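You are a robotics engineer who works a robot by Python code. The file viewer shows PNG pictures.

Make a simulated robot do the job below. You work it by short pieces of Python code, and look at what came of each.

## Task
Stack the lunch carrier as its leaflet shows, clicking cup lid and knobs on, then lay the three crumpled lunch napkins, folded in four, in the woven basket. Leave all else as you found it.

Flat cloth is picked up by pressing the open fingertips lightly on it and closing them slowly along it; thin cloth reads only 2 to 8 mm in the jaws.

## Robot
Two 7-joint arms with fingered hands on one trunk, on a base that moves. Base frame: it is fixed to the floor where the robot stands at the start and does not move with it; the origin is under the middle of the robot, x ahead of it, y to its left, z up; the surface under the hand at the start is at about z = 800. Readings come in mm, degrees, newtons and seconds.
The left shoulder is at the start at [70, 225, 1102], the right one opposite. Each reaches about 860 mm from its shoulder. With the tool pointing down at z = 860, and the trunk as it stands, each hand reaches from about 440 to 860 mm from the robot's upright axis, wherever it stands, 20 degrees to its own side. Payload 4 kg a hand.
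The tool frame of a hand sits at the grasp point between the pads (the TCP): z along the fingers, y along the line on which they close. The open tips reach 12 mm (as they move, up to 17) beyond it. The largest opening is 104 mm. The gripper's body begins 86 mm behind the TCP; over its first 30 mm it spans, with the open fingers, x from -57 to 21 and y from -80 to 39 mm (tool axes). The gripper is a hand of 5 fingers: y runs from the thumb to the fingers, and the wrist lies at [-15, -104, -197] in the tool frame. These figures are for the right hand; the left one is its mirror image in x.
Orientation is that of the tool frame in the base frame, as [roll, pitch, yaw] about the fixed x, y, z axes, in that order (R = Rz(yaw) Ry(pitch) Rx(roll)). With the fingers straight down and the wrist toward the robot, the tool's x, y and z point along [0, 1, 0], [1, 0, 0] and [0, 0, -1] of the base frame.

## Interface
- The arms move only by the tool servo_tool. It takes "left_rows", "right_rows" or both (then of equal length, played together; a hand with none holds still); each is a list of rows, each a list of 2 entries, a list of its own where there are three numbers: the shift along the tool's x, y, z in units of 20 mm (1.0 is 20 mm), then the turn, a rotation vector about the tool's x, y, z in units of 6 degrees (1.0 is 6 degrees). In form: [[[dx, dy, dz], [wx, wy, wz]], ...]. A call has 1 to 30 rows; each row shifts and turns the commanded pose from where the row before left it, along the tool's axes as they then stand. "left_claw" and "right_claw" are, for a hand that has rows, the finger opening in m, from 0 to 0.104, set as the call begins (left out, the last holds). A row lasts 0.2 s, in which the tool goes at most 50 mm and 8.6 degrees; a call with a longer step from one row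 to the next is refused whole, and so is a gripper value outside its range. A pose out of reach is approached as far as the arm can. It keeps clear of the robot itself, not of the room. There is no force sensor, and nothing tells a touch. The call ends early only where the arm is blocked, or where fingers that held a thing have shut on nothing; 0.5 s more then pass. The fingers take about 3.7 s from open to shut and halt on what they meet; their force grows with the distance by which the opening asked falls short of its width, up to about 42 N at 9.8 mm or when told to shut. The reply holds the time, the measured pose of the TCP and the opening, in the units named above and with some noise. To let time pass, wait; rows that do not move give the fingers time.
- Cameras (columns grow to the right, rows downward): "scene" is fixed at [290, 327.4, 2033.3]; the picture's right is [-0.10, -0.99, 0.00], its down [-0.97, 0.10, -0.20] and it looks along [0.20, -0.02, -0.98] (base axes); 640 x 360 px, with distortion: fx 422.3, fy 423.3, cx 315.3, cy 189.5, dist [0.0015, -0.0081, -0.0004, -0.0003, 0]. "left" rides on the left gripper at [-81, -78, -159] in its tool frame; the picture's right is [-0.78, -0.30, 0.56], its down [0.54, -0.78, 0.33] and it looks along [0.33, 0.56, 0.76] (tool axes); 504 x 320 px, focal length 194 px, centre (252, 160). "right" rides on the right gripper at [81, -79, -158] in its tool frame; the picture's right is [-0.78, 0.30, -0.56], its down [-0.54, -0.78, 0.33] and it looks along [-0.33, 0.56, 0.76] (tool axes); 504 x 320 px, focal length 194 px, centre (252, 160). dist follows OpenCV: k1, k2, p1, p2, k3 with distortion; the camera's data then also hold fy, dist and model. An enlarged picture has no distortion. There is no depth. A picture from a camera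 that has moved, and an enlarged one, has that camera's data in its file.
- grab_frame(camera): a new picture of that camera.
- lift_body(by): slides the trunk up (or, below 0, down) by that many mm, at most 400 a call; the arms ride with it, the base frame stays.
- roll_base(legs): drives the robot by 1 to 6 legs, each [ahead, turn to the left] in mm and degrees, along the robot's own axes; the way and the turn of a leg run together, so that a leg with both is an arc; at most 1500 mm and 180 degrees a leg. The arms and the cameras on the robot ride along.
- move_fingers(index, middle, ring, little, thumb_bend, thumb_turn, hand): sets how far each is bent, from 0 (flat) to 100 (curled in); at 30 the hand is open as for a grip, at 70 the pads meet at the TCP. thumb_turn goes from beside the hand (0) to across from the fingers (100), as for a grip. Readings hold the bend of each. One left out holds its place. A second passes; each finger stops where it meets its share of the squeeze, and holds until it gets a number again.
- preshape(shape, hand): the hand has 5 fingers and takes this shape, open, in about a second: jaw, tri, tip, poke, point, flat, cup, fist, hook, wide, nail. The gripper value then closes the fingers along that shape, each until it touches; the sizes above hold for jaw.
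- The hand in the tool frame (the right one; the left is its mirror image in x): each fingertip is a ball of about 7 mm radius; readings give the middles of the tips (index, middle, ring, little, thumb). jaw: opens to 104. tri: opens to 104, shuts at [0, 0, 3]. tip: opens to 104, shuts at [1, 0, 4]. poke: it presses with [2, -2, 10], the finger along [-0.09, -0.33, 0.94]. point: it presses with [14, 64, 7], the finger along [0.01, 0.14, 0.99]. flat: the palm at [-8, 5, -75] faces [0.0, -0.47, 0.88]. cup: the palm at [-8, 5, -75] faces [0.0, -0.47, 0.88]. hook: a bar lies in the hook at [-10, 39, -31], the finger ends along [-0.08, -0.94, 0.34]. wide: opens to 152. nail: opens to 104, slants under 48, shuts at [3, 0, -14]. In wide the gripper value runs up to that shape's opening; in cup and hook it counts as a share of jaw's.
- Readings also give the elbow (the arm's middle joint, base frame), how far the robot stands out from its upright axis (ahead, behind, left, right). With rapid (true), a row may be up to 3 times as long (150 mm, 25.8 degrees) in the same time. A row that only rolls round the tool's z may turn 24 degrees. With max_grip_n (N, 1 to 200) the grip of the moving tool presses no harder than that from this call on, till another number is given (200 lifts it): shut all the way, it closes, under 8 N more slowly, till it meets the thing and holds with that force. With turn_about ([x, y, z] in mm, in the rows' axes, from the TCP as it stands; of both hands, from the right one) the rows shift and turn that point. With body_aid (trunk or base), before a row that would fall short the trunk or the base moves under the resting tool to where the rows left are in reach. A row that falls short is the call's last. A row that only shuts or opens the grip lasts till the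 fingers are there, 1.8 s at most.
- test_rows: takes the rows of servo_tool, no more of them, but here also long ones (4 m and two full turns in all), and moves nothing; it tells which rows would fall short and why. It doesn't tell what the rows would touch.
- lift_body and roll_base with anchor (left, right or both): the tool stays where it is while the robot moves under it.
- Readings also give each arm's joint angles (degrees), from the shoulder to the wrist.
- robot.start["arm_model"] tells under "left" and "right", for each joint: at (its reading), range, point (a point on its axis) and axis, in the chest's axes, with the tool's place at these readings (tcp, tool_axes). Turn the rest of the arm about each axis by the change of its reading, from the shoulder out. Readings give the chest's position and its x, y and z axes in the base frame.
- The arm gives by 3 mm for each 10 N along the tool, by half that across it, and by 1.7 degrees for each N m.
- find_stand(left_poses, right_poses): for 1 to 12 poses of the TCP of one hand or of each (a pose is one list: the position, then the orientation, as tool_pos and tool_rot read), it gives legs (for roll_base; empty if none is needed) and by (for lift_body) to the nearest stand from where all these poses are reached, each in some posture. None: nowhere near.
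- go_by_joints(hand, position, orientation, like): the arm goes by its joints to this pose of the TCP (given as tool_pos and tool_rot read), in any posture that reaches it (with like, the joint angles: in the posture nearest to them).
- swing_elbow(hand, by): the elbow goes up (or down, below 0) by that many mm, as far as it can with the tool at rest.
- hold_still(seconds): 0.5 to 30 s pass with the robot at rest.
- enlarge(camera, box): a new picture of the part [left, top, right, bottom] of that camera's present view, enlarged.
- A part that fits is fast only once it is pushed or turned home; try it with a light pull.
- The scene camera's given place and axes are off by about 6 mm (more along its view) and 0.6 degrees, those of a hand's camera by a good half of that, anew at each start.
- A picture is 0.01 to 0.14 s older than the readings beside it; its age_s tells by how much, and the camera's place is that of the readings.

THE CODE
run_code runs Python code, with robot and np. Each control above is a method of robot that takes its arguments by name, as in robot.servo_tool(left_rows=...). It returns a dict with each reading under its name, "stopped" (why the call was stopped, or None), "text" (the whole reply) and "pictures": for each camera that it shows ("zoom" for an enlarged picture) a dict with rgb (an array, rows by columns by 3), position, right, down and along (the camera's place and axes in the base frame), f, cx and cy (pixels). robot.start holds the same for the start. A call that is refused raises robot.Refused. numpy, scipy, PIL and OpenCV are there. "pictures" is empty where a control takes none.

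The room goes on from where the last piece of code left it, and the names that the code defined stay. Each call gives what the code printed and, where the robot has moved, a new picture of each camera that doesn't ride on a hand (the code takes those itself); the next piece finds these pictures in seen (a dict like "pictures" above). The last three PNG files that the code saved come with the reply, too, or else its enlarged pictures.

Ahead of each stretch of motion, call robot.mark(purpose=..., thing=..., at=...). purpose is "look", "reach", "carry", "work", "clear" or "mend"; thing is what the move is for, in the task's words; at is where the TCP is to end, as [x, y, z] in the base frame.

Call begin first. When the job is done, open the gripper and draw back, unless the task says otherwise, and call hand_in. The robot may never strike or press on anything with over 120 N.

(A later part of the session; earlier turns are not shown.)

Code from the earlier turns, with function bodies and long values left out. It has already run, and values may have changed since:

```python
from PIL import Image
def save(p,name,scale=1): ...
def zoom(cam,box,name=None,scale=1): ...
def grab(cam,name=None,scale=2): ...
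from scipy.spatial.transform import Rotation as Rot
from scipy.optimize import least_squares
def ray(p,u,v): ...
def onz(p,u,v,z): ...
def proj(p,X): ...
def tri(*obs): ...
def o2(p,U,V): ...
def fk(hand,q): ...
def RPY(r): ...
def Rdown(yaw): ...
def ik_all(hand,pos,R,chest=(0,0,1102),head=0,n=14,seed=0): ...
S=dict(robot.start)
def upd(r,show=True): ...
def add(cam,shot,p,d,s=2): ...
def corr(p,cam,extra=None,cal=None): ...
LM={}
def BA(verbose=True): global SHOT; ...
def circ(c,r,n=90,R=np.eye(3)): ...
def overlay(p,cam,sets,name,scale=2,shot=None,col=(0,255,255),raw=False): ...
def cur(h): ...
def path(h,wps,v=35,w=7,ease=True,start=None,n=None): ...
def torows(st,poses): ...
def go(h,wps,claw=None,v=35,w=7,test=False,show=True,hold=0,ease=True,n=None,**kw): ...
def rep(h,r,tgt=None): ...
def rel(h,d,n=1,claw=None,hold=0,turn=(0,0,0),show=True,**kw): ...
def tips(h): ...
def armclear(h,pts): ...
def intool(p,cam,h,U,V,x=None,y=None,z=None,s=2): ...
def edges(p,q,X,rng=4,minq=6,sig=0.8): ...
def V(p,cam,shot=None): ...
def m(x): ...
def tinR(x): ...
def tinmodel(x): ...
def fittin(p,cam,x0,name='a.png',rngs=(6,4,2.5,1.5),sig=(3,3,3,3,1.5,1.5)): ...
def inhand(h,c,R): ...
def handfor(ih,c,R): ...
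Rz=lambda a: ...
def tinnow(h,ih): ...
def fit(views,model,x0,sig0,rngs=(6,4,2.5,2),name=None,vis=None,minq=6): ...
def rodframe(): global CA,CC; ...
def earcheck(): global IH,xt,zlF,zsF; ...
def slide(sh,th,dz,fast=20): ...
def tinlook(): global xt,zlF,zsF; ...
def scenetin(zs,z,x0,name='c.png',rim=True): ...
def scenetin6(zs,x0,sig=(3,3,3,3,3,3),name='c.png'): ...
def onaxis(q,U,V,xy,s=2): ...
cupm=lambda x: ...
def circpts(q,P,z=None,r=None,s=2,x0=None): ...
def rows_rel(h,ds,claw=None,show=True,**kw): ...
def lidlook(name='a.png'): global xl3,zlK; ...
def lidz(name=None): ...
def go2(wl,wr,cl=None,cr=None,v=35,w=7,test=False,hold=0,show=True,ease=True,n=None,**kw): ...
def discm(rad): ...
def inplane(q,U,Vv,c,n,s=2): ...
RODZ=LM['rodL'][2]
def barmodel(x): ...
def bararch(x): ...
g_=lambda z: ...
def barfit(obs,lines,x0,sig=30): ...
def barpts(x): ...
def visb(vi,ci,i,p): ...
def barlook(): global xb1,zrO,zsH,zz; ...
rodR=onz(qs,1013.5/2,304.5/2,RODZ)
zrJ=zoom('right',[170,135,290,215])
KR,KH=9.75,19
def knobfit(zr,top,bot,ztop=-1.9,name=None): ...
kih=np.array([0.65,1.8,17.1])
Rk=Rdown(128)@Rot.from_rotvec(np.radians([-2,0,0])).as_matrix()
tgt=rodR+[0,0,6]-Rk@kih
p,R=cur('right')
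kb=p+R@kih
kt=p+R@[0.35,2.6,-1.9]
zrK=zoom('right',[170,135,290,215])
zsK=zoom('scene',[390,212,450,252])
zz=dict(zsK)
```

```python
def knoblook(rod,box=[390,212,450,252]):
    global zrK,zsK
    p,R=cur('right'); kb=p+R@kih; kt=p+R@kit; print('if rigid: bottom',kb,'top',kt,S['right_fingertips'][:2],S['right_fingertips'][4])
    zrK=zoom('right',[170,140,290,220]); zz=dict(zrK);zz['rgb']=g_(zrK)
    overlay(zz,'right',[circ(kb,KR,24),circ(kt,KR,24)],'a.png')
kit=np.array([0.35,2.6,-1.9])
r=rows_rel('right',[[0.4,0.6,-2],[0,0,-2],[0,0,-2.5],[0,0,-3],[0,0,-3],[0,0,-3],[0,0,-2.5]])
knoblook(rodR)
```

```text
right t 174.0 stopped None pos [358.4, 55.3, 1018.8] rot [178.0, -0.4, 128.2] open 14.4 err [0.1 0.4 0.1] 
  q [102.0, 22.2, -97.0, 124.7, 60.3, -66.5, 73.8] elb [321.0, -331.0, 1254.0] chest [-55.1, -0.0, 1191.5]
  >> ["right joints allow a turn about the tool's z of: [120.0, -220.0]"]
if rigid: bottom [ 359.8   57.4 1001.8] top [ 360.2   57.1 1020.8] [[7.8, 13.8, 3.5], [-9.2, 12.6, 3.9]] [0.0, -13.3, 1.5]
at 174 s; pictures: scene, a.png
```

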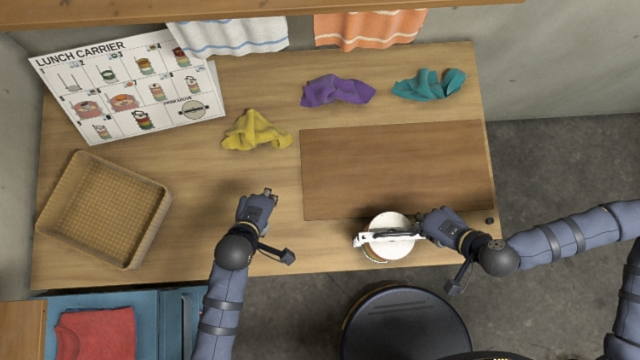

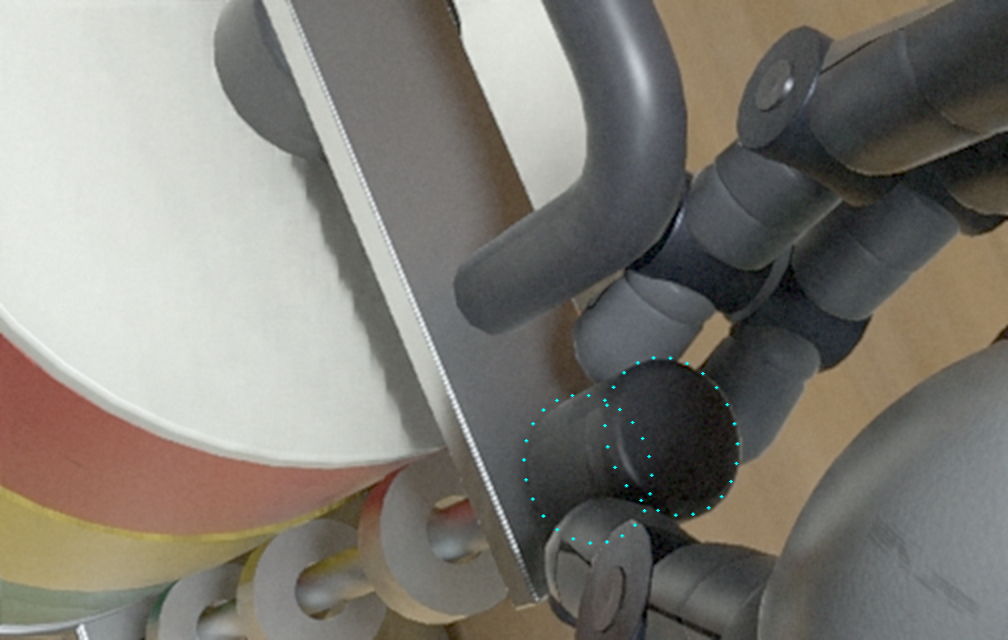

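```python
robot.mark(purpose="work",thing="first knob",at=[358,55,1012])
cz=cur('right')[0][2]
r=rows_rel('right',[[0,0,0],[0,0,-1.5],[0,0,-2],[0,0,-2],[0,0,-1.5]],max_grip_n=32,claw=8); cz-=7
knoblook(rodR); print('over',cur('right')[0][2]-cz)
```

```text
right t 175.5 stopped None pos [358.2, 55.4, 1015.7] rot [177.7, -0.4, 128.2] open 13.3 err [-0.2  0.1  3.9] 
  q [101.4, 22.2, -97.3, 124.9, 59.2, -66.4, 74.2] elb [322.0, -332.0, 1251.0] chest [-55.9, -0.3, 1191.5]
  >> ["right joints allow a turn about the tool's z of: [110.0, -220.0]"]
if rigid: bottom [359.7  57.5 998.7] top [ 360.    57.2 1017.7] [[8.1, 12.9, 2.7], [-8.8, 11.6, 3.4]] [-0.3, -11.9, 1.6]
over 3.900000000000091
at 176 s; pictures: scene, a.png
```

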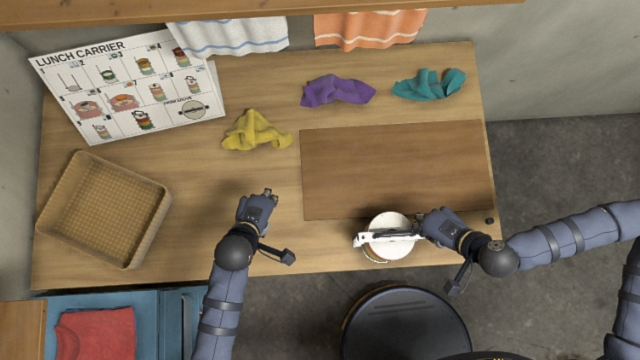

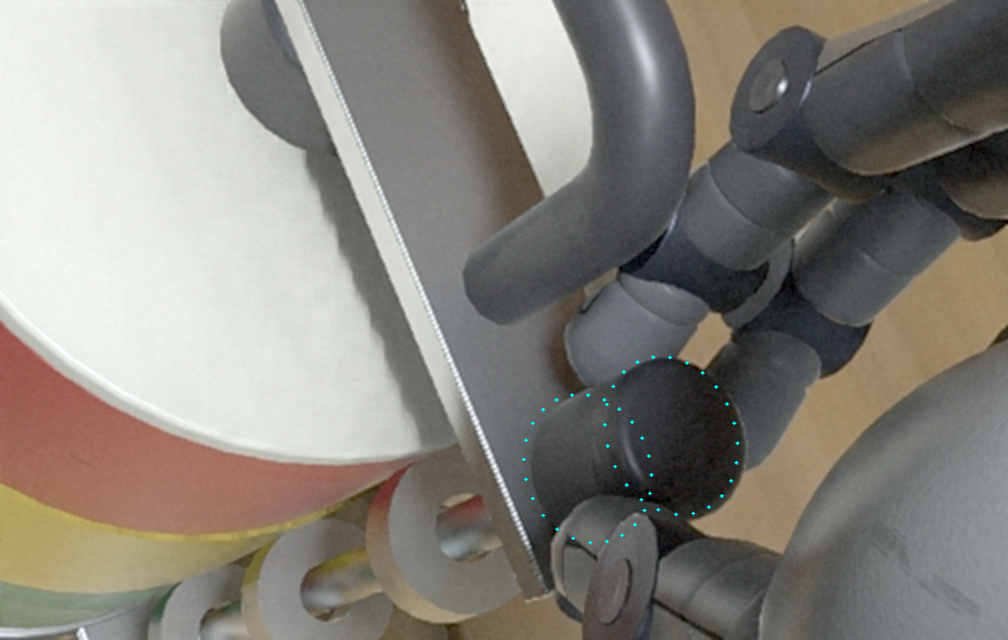

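```python
def knobz(rod,z0,name='b.png'):
    zr=zoom('right',[170,140,290,220]); zz=dict(zr);zz['rgb']=g_(zr); q=corr(zr,'right')
    m=lambda x:[circ([rod[0],rod[1],x[0]],KR,60),circ([rod[0],rod[1],x[0]-KH+.7],KR,60)]
    def vis(vi,ci,i,p):
        c=proj(q,[rod[0],rod[1],z0-ci*KH])[0]; return (p[0]>c[0]+18) if ci==0 else (p[0]<c[0]-15)
    return fit([(zz,q)],m,[z0],np.array([4.]),rngs=(6,4,2.5),vis=vis,minq=1.2,name=name)[0]
knobz(rodR,1018.5,None)
r=rows_rel('right',[[0,0,-2],[0,0,-2]]); cz-=4
knoblook(rodR); print('over',cur('right')[0][2]-cz); knobz(rodR,1017.5)
```

```text
fit [1018.98] sd [0.07] n 33 inl 13
right t 176.4 stopped None pos [358.2, 56.0, 1014.9] rot [177.5, -0.4, 128.3] open 14.0 err [0.  0.6 3.2] 
  q [101.2, 22.2, -97.3, 124.9, 58.8, -66.3, 74.3] elb [322.0, -332.0, 1250.0] chest [-56.4, -0.0, 1191.6]
  >> ["right joints allow a turn about the tool's z of: [110.0, -220.0]"]
if rigid: bottom [359.7  58.2 997.9] top [ 360.    57.8 1016.9] [[7.1, 14.1, 3.3], [-8.6, 11.1, 3.5]] [-1.5, -12.7, 2.8]
over 7.100000000000023
fit [1019.07] sd [0.06] n 39 inl 19
at 176 s; pictures: scene, a.png, b.png
```

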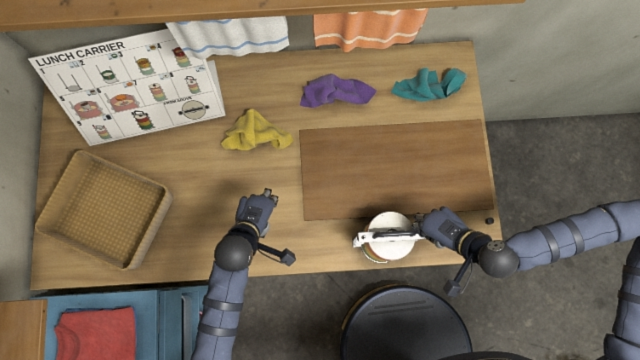

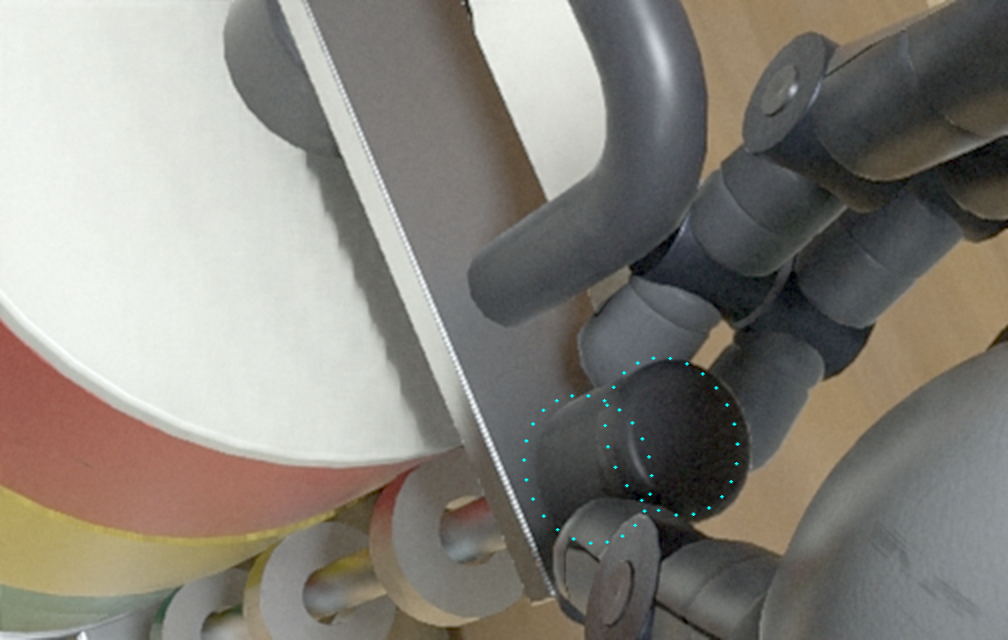

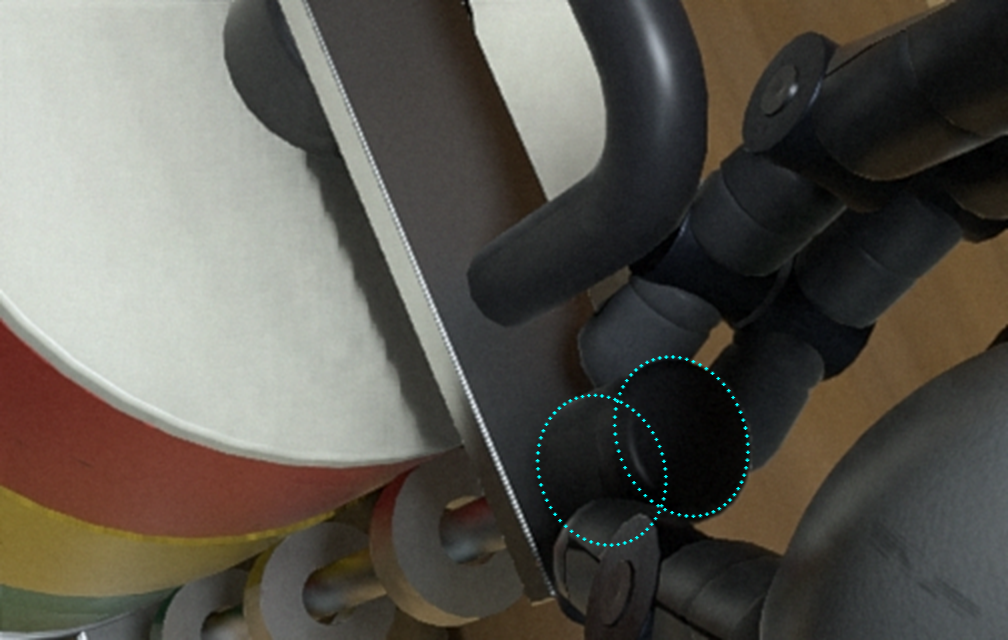

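```python
for k in range(2):
    r=rows_rel('right',[[0,0,-1.8],[0,0,-1.8]],max_grip_n=42,claw=8); cz-=3.6
    print('over',cur('right')[0][2]-cz); zk=knobz(rodR,1018.5,'ab'[k]+'.png')
    if zk<1017.6: break
```

```text
right t 177.3 stopped None pos [358.0, 55.3, 1012.9] rot [177.3, -0.4, 128.3] open 14.4 err [-0.2 -0.7  1.6] 
  q [100.9, 22.4, -97.5, 125.0, 58.1, -66.3, 74.4] elb [322.0, -332.0, 1248.0] chest [-56.7, -0.4, 1191.5]
  >> ["right joints allow a turn about the tool's z of: [110.0, -220.0]"]
over 8.700000000000045
fit [1018.35] sd [0.07] n 31 inl 12
right t 178.5 stopped None pos [357.5, 55.3, 1011.6] rot [177.1, -0.3, 128.3] open 14.4 err [-0.5  0.   2.3] 
  q [100.6, 22.3, -97.6, 125.2, 57.5, -66.4, 74.7] elb [323.0, -332.0, 1246.0] chest [-57.1, -0.9, 1191.6]
  >> ["right joints allow a turn about the tool's z of: [110.0, -220.0]"]
over 11.000000000000114
fit [1018.07] sd [0.06] n 34 inl 15
at 179 s; pictures: scene, a.png, b.png
```

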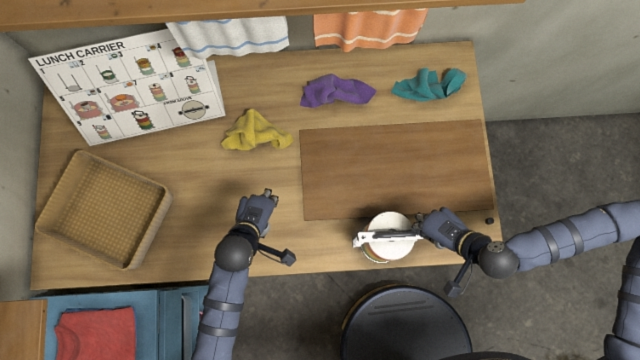

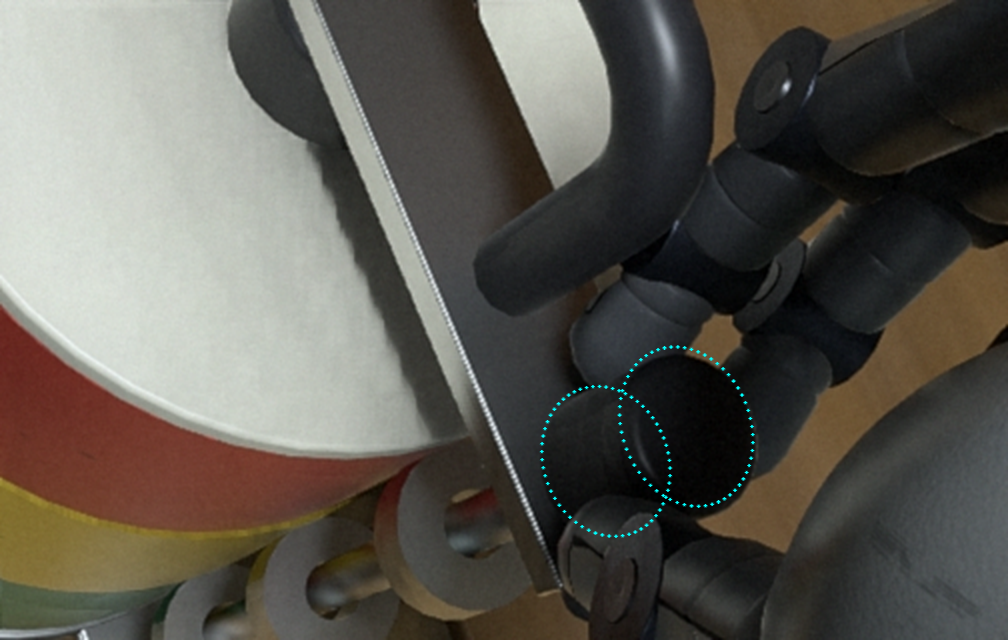

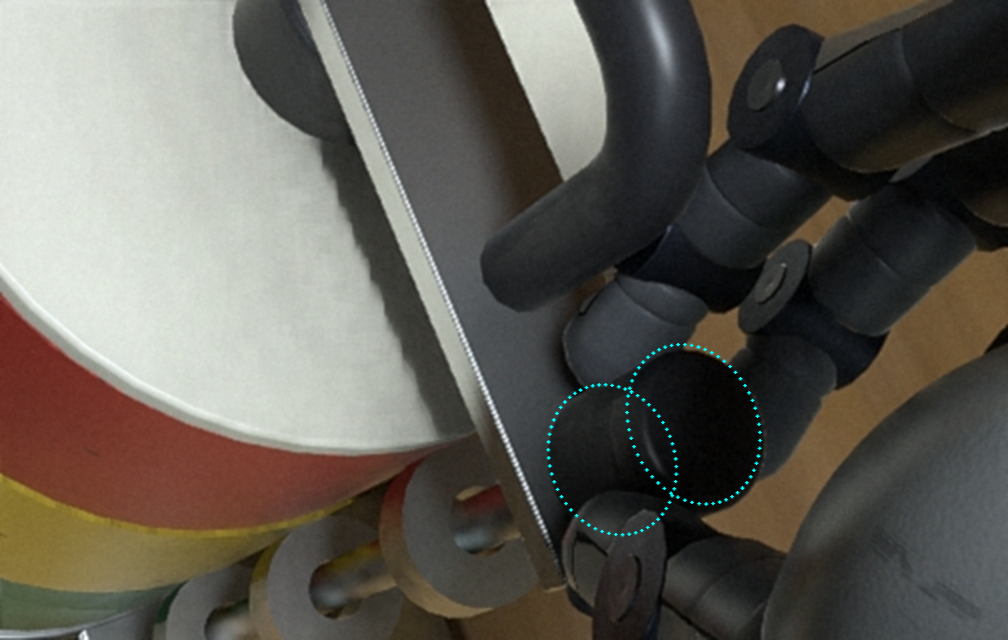

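```python
r=rows_rel('right',[[0,0,4],[0,0,4],[0,0,3]],show=False); print(cur('right')[0])
r=rel('right',[0,0,0],claw=8,hold=2,max_grip_n=3)
z0=knobz(rodR,1018.3,'a.png')
r=rows_rel('right',[[0,0,2],[0,0,2],[0,0,2]]); print(S['right_fingertips'])
z1=knobz(rodR,1018.3,'b.png')
```

```text
[ 357.5   55.3 1012.9]
right t 180.4 stopped None pos [358.4, 55.6, 1013.5] rot [177.9, -0.4, 128.3] open 15.2 err None 
  q [101.0, 22.2, -97.2, 124.8, 59.0, -66.6, 74.0] elb [322.0, -332.0, 1249.0] chest [-55.4, 0.2, 1191.5]
  >> ["right joints allow a turn about the tool's z of: [110.0, -220.0]"]
fit [1018.] sd [0.06] n 38 inl 17
right t 181.5 stopped None pos [358.4, 55.3, 1015.9] rot [178.1, -0.4, 128.3] open 14.8 err [ 0.  -0.3 -3.6] 
  q [101.3, 22.2, -96.8, 124.8, 59.8, -66.9, 73.7] elb [322.0, -332.0, 1250.0] chest [-54.6, 0.3, 1191.4]
  >> ["right joints allow a turn about the tool's z of: [110.0, -220.0]"]
[[8.4, 14.7, 3.2], [-9.0, 13.2, 3.8], [-25.2, -5.6, -60.6], [-35.7, -6.7, -66.5], [-0.1, -13.8, 3.4]]
fit [1017.6] sd [0.06] n 38 inl 13
at 181 s; pictures: scene, a.png, b.png
```

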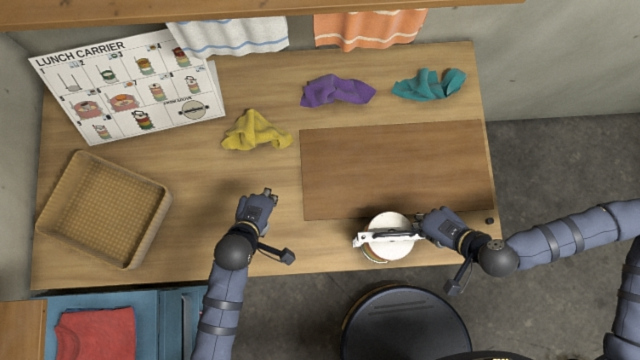

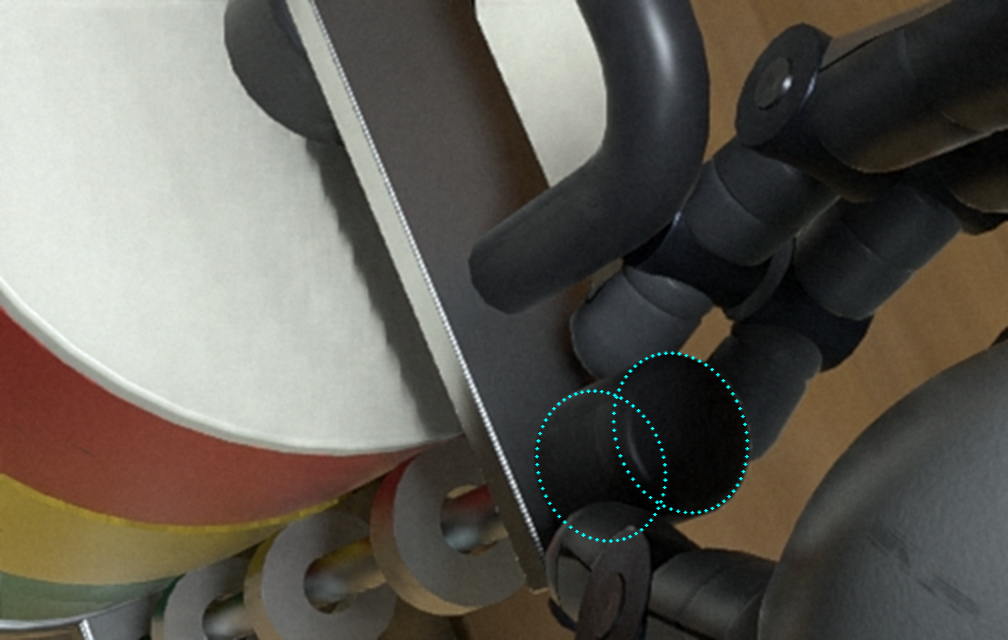

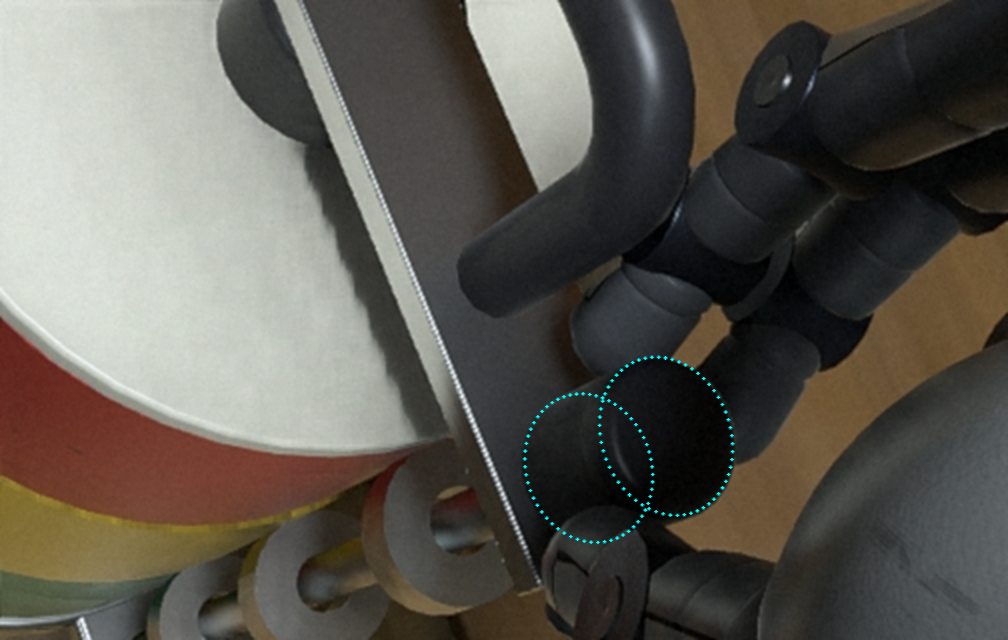

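```python
robot.mark(purpose="clear",thing="first knob",at=[358,50,1045])
r=rel('right',[0,0,-1],claw=27,hold=1,show=False,max_grip_n=16)
p,R=cur('right'); k2=LM['k2']
robot.mark(purpose="reach",thing="second knob",at=[386,-193,815])
r=go('right',[(p+[0,-1,14],R),(p+[3,-25,30],127),([380,-150,980],122),([k2[0],k2[1],890],120),([k2[0],k2[1],848],120)],v=34,claw=32)
zrK=zoom('right',[170,135,290,250]); zsK=zoom('scene',[450,195,520,240]); 
overlay(zrK,'right',[circ([k2[0],k2[1],818.5],KR,24),circ([k2[0],k2[1],800],KR,24)],'a.png')
zsG=zoom('scene',[345,205,435,270],'c.png',2)
```

```text
right t 185.3 stopped None pos [385.9, -194.0, 847.9] rot [-180.0, -0.1, 120.0] open 32.0 err [-0.1 -0.9 -0.1] 
  q [79.5, 64.8, -109.4, 126.1, 37.2, -42.9, 54.0] elb [169.0, -515.0, 1159.0] chest [-55.0, -0.0, 1194.3]
  >> ["right joints allow a turn about the tool's z of: [120.0, -20.0]"]
at 185 s; pictures: scene, a.png, c.png
```

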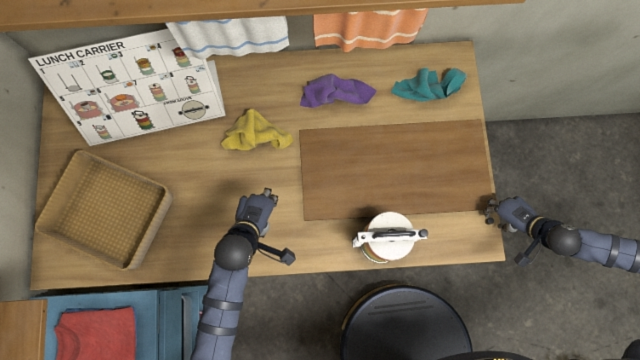

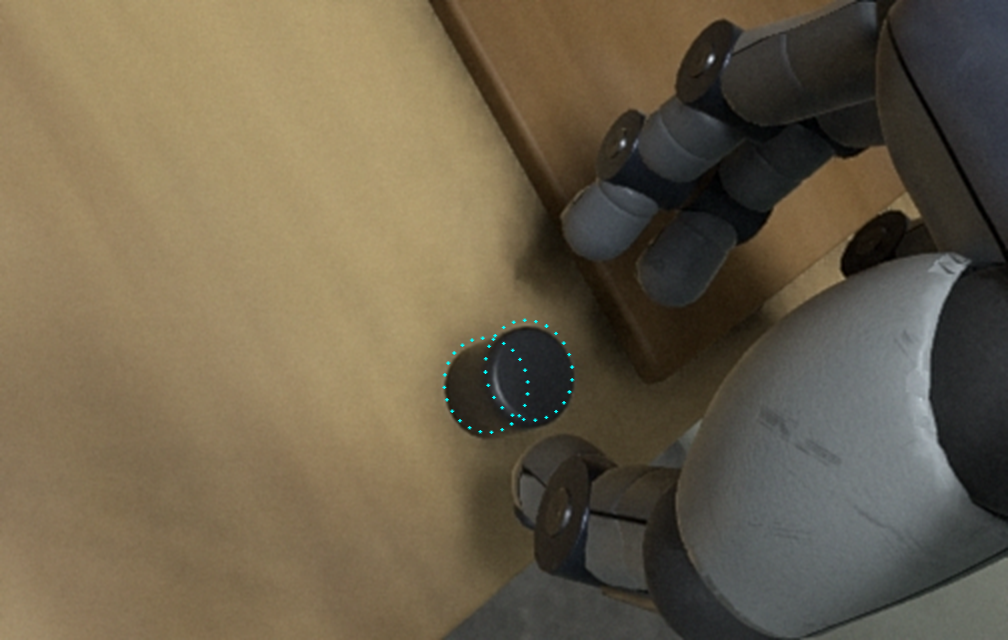

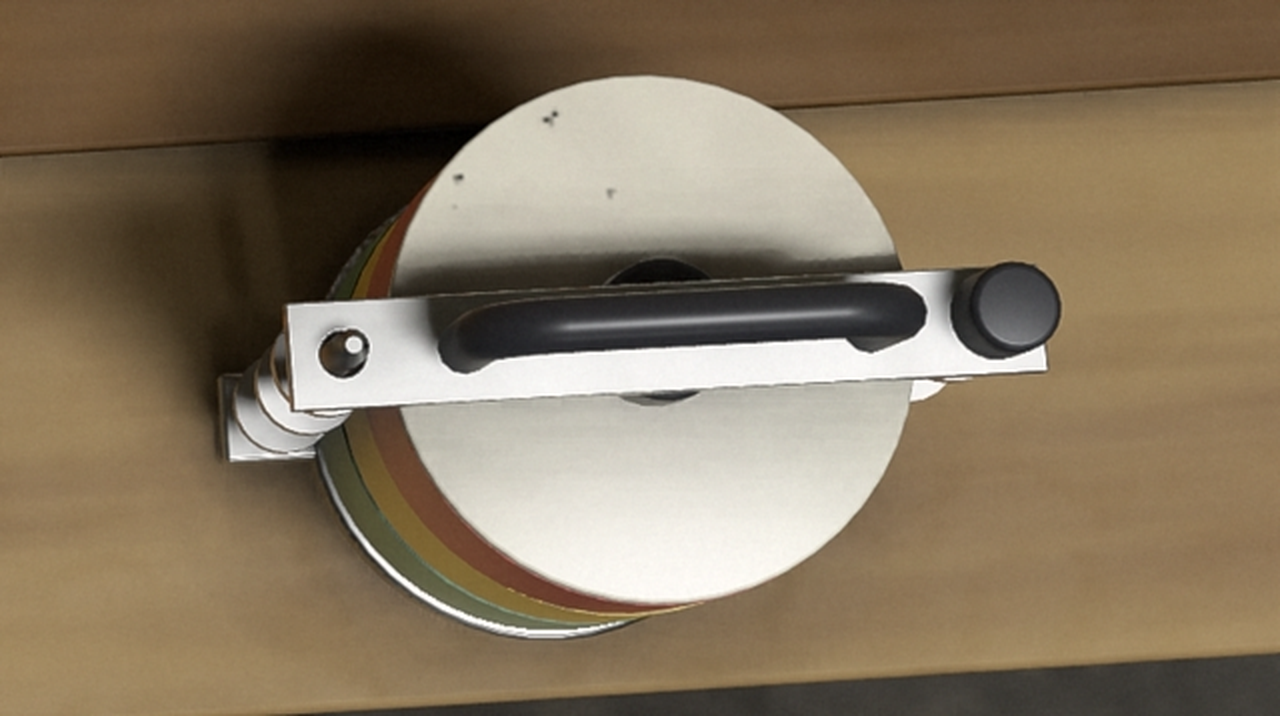

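```python
qs=corr(zsG,'scene'); rodL=onz(qs,353.5/2,344.5/2,RODZ); print(rodL, onz(qs,1017/2,306/2,1018))
qK=corr(zrK,'right'); kx,_=circpts(qK,[(488,378),(498,344),(528,327),(558,338),(573,372),(563,407),(532,427),(501,415)],z=818.5); print(kx)
tgt=np.array([kx[0],kx[1],816.3])-Rdown(120)@[0.3,1.5,0]
r=go('right',[(tgt,120)],v=12,claw=29,show=False)
r=rel('right',[0,0,0],claw=8,hold=4,max_grip_n=16)
zgr=cur('right')[0][2]
robot.mark(purpose="carry",thing="second knob",at=[367,201,1015])
p,R=cur('right')
r=go('right',[(p+[0,0,60],R)],v=20)
print(S['right_fingertips'])
zrK=zoom('right',[170,135,290,215]); Image.fromarray(g_(zrK)).resize((1008,640),Image.LANCZOS).save('b.png')
```

```text
[ 367.2  201.8 1013. ] [ 358.9   58.  1018. ]
[ 385.5 -194.3    9.7]
right t 188.7 stopped None pos [384.5, -194.9, 816.7] rot [-180.0, -0.1, 120.0] open 12.5 err None 
  q [76.8, 63.1, -111.9, 123.3, 31.0, -40.2, 58.0] elb [175.0, -511.0, 1147.0] chest [-55.1, 0.1, 1192.1]
  >> ["right joints allow a turn about the tool's z of: [120.0, -20.0]"]
right t 190.0 stopped None pos [383.9, -194.7, 877.1] rot [-180.0, 0.0, 120.0] open 12.9 err [-0.6  0.2  0.4] 
  q [84.8, 66.6, -109.6, 129.1, 42.9, -45.2, 51.5] elb [162.0, -520.0, 1172.0] chest [-55.3, 0.1, 1192.1]
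  >> ["right joints allow a turn about the tool's z of: [120.0, -20.0]"]
[[8.4, 11.8, 3.3], [-9.1, 10.8, 3.2], [-24.5, -4.8, -65.1], [-37.5, -6.8, -69.7], [-0.1, -14.2, 3.3]]
at 190 s; pictures: scene, b.png
```

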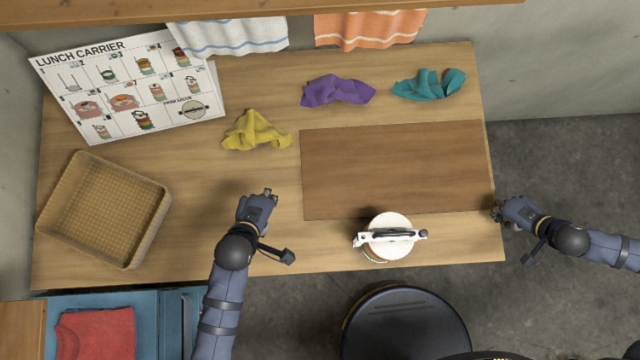

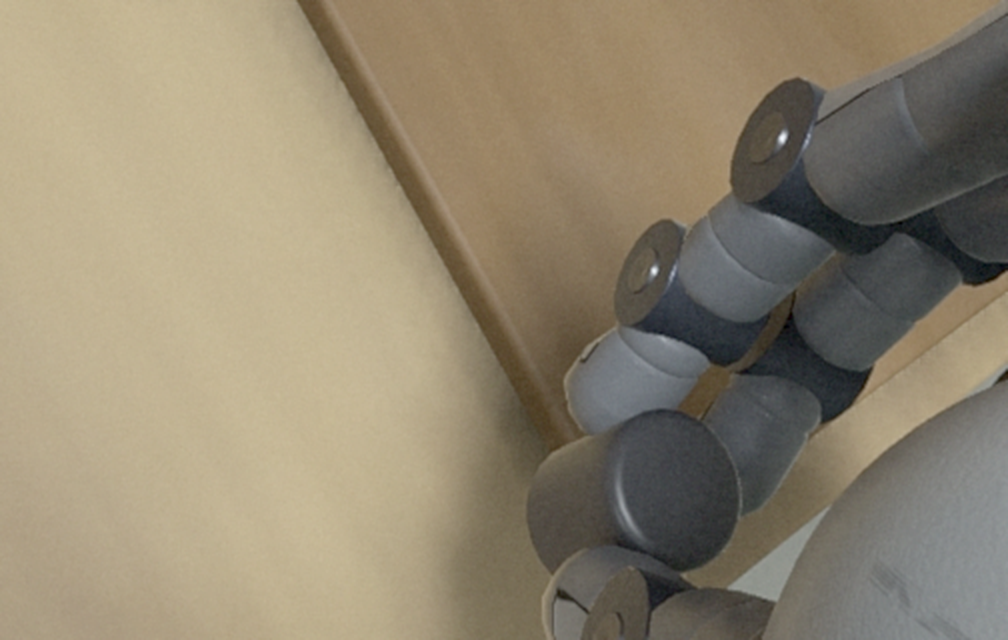

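```python
ct,cb=knobfit(zrK,[(607,462),(627,420),(662,409),(702,420),(730,452),(741,497),(733,537),(702,567),(672,569),(632,543),(612,504)],[(527,508),(532,480),(545,460),(531,538),(543,563)],name='b.png')
kit=np.array([ct[0],ct[1],-1.9]); kih=np.array([cb[0]*.7+ct[0]*.3,cb[1]*.7+ct[1]*.3,17.1])
Rk=Rdown(120)@Rot.from_rotvec(np.radians([-1.0,0,0])).as_matrix()
tgt=rodL+[0,0,6]-Rk@kih
p,R=cur('right')
wp=[([380,-150,1000],120),([365,-10,1082],120),(tgt+[0,-35,46],Rk),(tgt+[0,0,22],Rk),(tgt,Rk)]
r=go('right',wp,v=32)
p,R=cur('right'); kb=p+R@kih; kt=p+R@kit; print(kb,kt,rodL)
zrK=zoom('right',[170,135,290,215]); zz=dict(zrK);zz['rgb']=g_(zrK)
overlay(zz,'right',[circ(kb,KR,24),circ(kt,KR,24),circ(rodL,1.8,8),circ(rodL-[0,0,18],4.9,16)],'a.png')
zsK=zoom('scene',[335,218,395,258]); zz=dict(zsK);zz['rgb']=g_(zsK)
overlay(zz,'scene',[circ(kb,KR,24),circ(kt,KR,24),circ(rodL,1.8,8)],'c.png')
```

```text
top [-0.36  1.18  9.85] bottom [0.19 0.52]
right t 194.4 stopped None pos [365.8, 202.4, 1034.0] rot [178.9, 0.2, 120.0] open 12.1 err [-0.5  1.1 -2.1] 
  q [102.0, -6.3, -93.2, 98.5, 63.4, -75.3, 80.8] elb [334.0, -169.0, 1259.0] chest [-55.1, 0.6, 1192.4]
  >> ["right joints allow a turn about the tool's z of: [40.0, -130.0]"]
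[ 366.7  202.9 1016.9] [ 367.   202.7 1035.9] [ 367.2  201.8 1013. ]
at 194 s; pictures: scene, b.png, a.png, c.png
```

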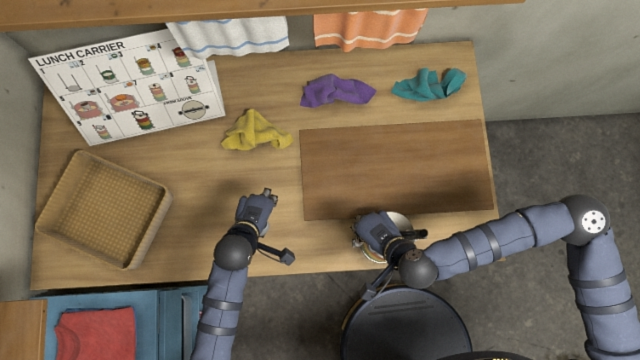

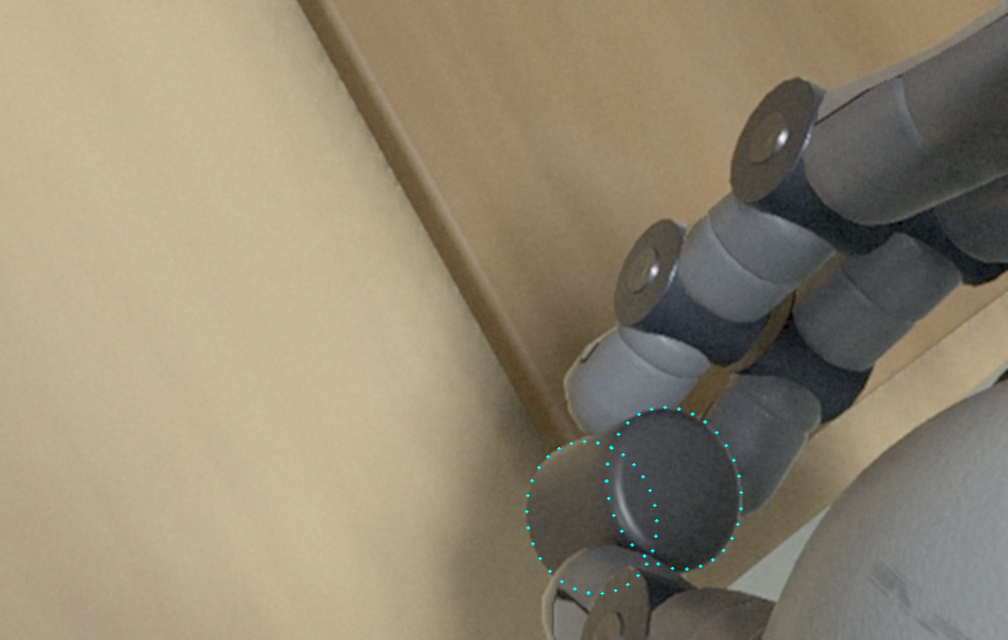

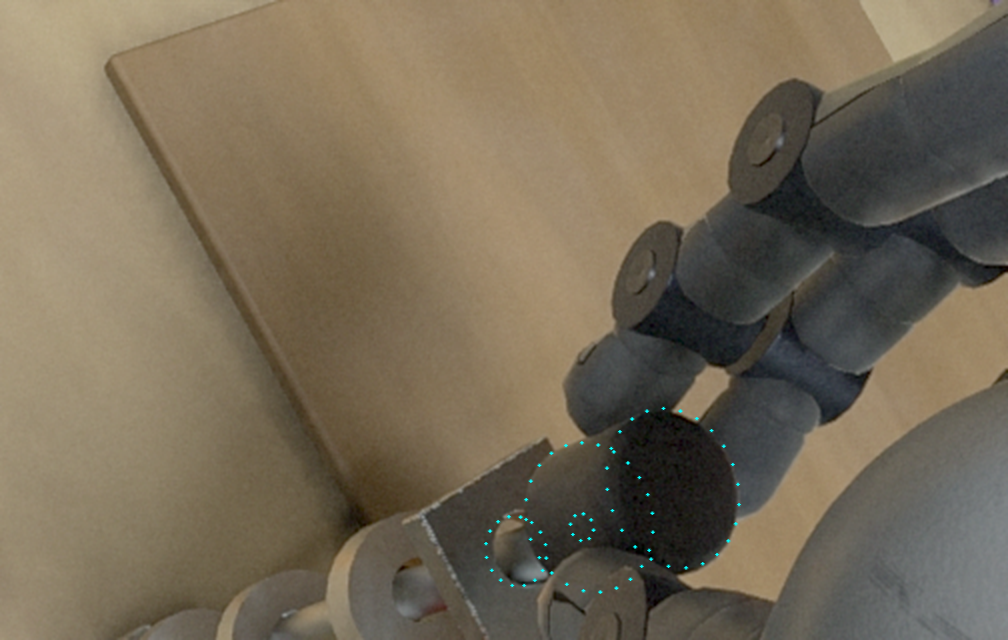

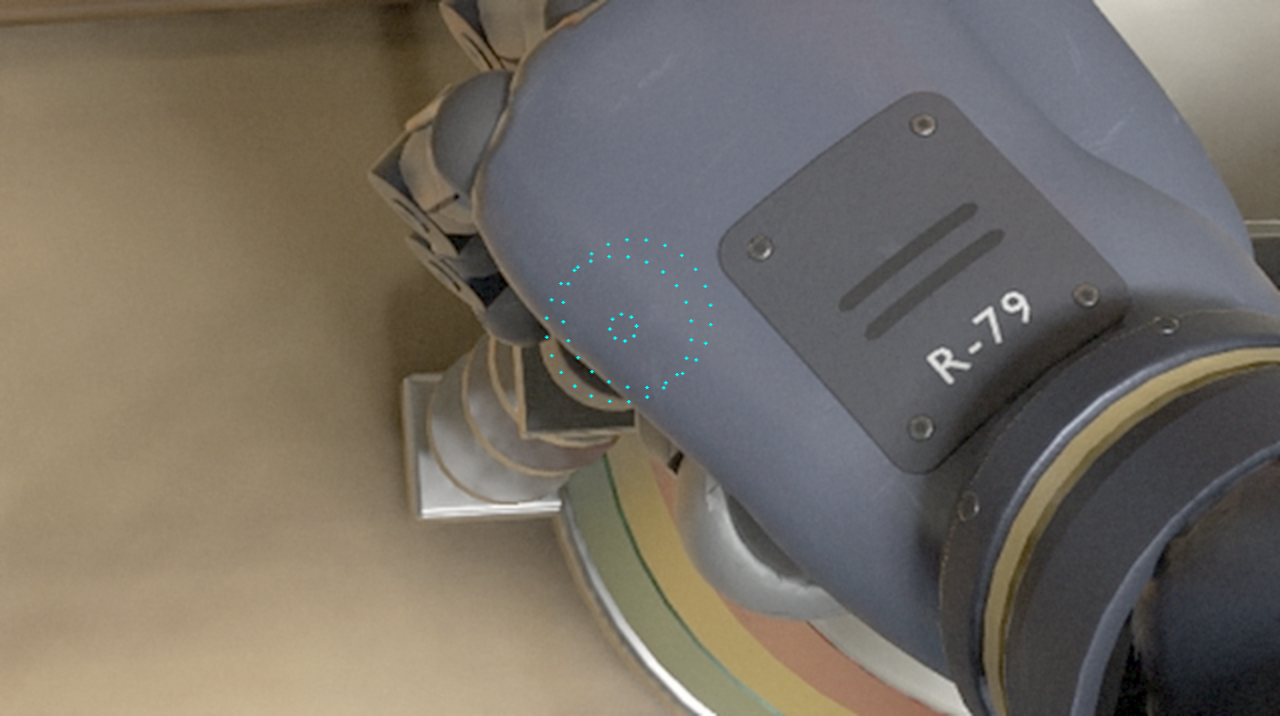

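```python
r=rows_rel('right',[[0.9,-1.4,-0.5],[0,0,-1.5],[0,0,-2.5],[0,0,-3],[0,0,-3],[0,0,-2.5],[0,0,-2]])
knoblook(rodL)
```

```text
right t 196.1 stopped None pos [367.8, 200.5, 1019.4] rot [178.9, 0.2, 120.0] open 13.3 err [ 1.1 -0.5  0.4] 
  q [97.4, -5.9, -92.2, 98.8, 59.3, -77.3, 79.9] elb [338.0, -171.0, 1235.0] chest [-55.0, 0.4, 1193.2]
  >> ["right joints allow a turn about the tool's z of: [40.0, -130.0]"]
if rigid: bottom [ 368.7  201.  1002.3] top [ 369.   200.8 1021.3] [[8.8, 12.4, 3.6], [-9.1, 10.8, 3.2]] [0.2, -13.3, 1.9]
at 196 s; pictures: scene, a.png
```

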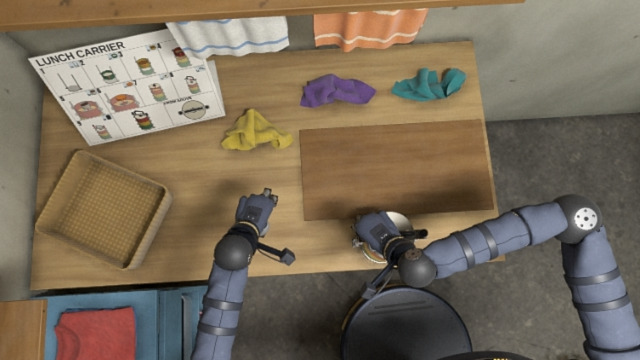

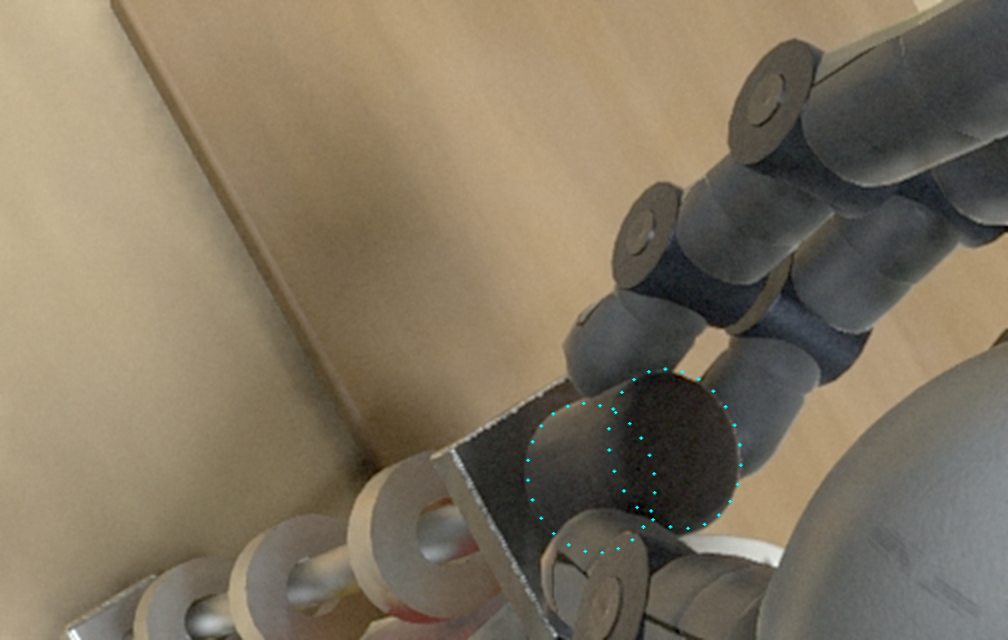

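```python
robot.mark(purpose="work",thing="second knob",at=[367,201,1012])
rk=np.array([368.7,201.0,0]); cz=cur('right')[0][2]-0.4
knobz(rk,1021.3,None)
r=rows_rel('right',[[0,0,0],[-0.5,0.3,-2],[0,0,-2.5],[0,0,-2.5],[0,0,-2],[0,0,-2]],max_grip_n=42,claw=8); cz-=11
print('over',cur('right')[0][2]-cz); knobz(rk,1019,'a.png')
r=rows_rel('right',[[0,0,-2],[0,0,-2],[0,0,-1.8],[0,0,-1.5]]); cz-=7.3
print('over',cur('right')[0][2]-cz); knobz(rk,1018.5,'b.png')
```

```text
fit [1019.96] sd [0.08] n 32 inl 18
right t 197.6 stopped None pos [367.2, 200.5, 1015.4] rot [178.5, 0.1, 120.0] open 12.1 err [-0.1 -0.3  7. ] 
  q [96.8, -6.0, -92.7, 98.8, 58.2, -77.0, 80.4] elb [339.0, -171.0, 1231.0] chest [-56.3, -0.6, 1193.4]
  >> ["right joints allow a turn about the tool's z of: [40.0, -130.0]"]
over 7.399999999999977
fit [1017.92] sd [0.07] n 36 inl 15
right t 198.9 stopped None pos [366.7, 200.6, 1011.9] rot [178.2, 0.1, 120.0] open 12.9 err [-0.5  0.1  3.8] 
  q [93.9, -5.9, -90.8, 99.1, 55.7, -79.2, 79.2] elb [340.0, -171.0, 1214.0] chest [-57.1, -0.8, 1192.1]
  >> ["right joints allow a turn about the tool's z of: [40.0, -130.0]"]
over 11.199999999999932
fit [1016.84] sd [0.06] n 35 inl 20
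at 199 s; pictures: scene, a.png, b.png
```

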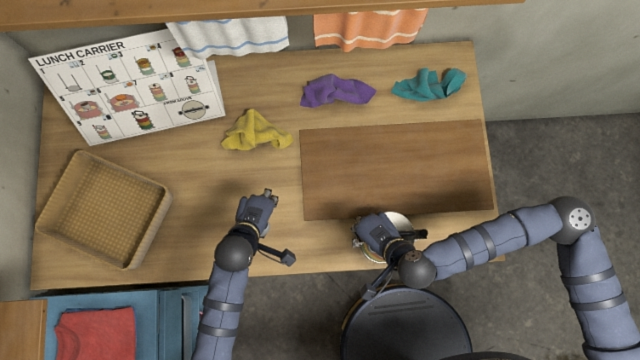

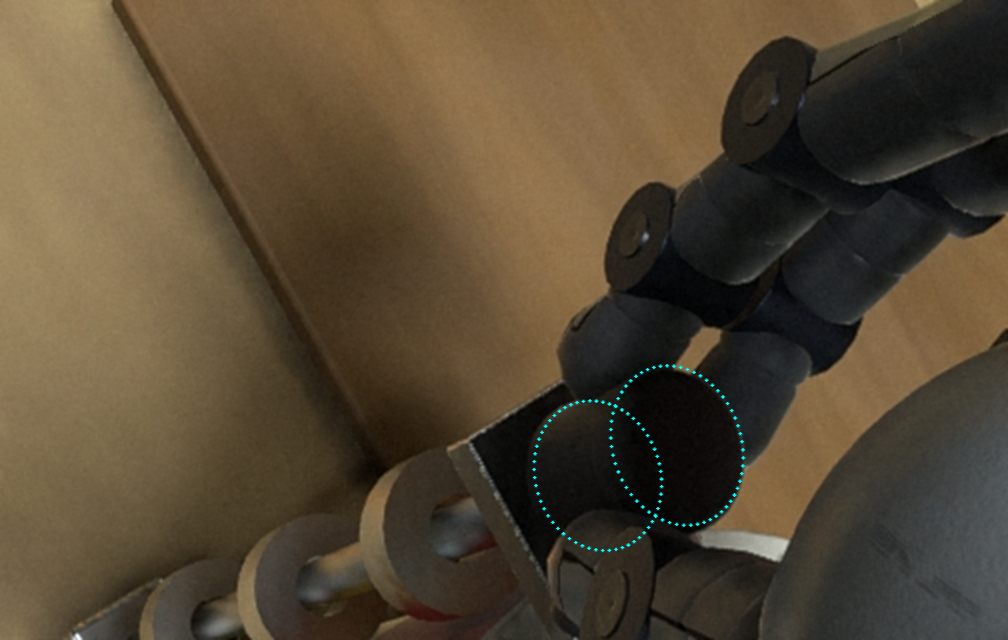

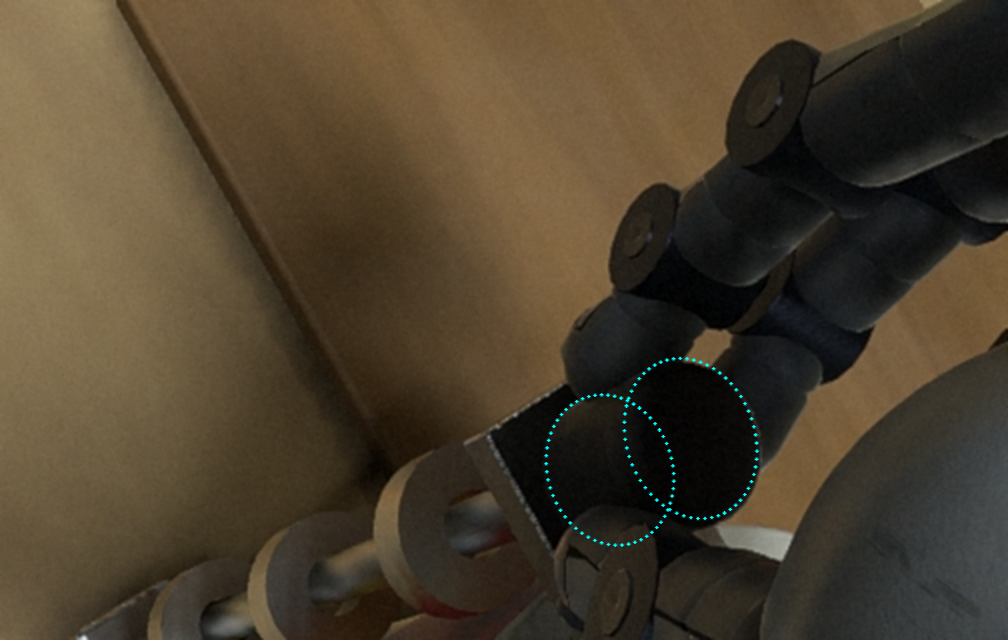

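```python
r=rows_rel('right',[[0,0,4],[0,0,4],[0,0,3.2]],show=False); print(cur('right')[0]); cz+=11.2
r=rel('right',[0,0,0],claw=8,hold=2,max_grip_n=3)
z0=knobz(rk,1017,'a.png')
r=rows_rel('right',[[0,0,2],[0,0,2],[0,0,2]]); print(S['right_fingertips']); cz+=6; print('lag',cz-cur('right')[0][2])
z1=knobz(rk,1017,'b.png')
```

```text
[ 366.5  200.6 1013.4]
right t 200.9 stopped None pos [367.1, 200.8, 1013.5] rot [178.9, 0.2, 120.1] open 13.7 err None 
  q [94.1, -5.9, -90.4, 98.8, 56.6, -79.6, 78.6] elb [340.0, -171.0, 1215.0] chest [-55.4, 0.2, 1192.0]
  >> ["right joints allow a turn about the tool's z of: [40.0, -130.0]"]
fit [1016.53] sd [0.08] n 27 inl 16
right t 202.0 stopped None pos [367.1, 200.6, 1016.4] rot [179.0, 0.2, 120.0] open 12.9 err [ 0.  -0.2 -3.1] 
  q [94.3, -5.9, -90.0, 98.8, 57.0, -80.0, 78.4] elb [340.0, -171.0, 1217.0] chest [-54.7, 0.3, 1191.9]
  >> ["right joints allow a turn about the tool's z of: [40.0, -130.0]"]
[[8.9, 13.2, 4.3], [-8.8, 12.0, 4.2], [-25.4, -6.0, -60.7], [-37.3, -6.9, -67.2], [0.2, -14.9, 2.9]]
lag 1.5000000000001137
fit [1016.69] sd [0.07] n 30 inl 17
at 202 s; pictures: scene, a.png, b.png
```

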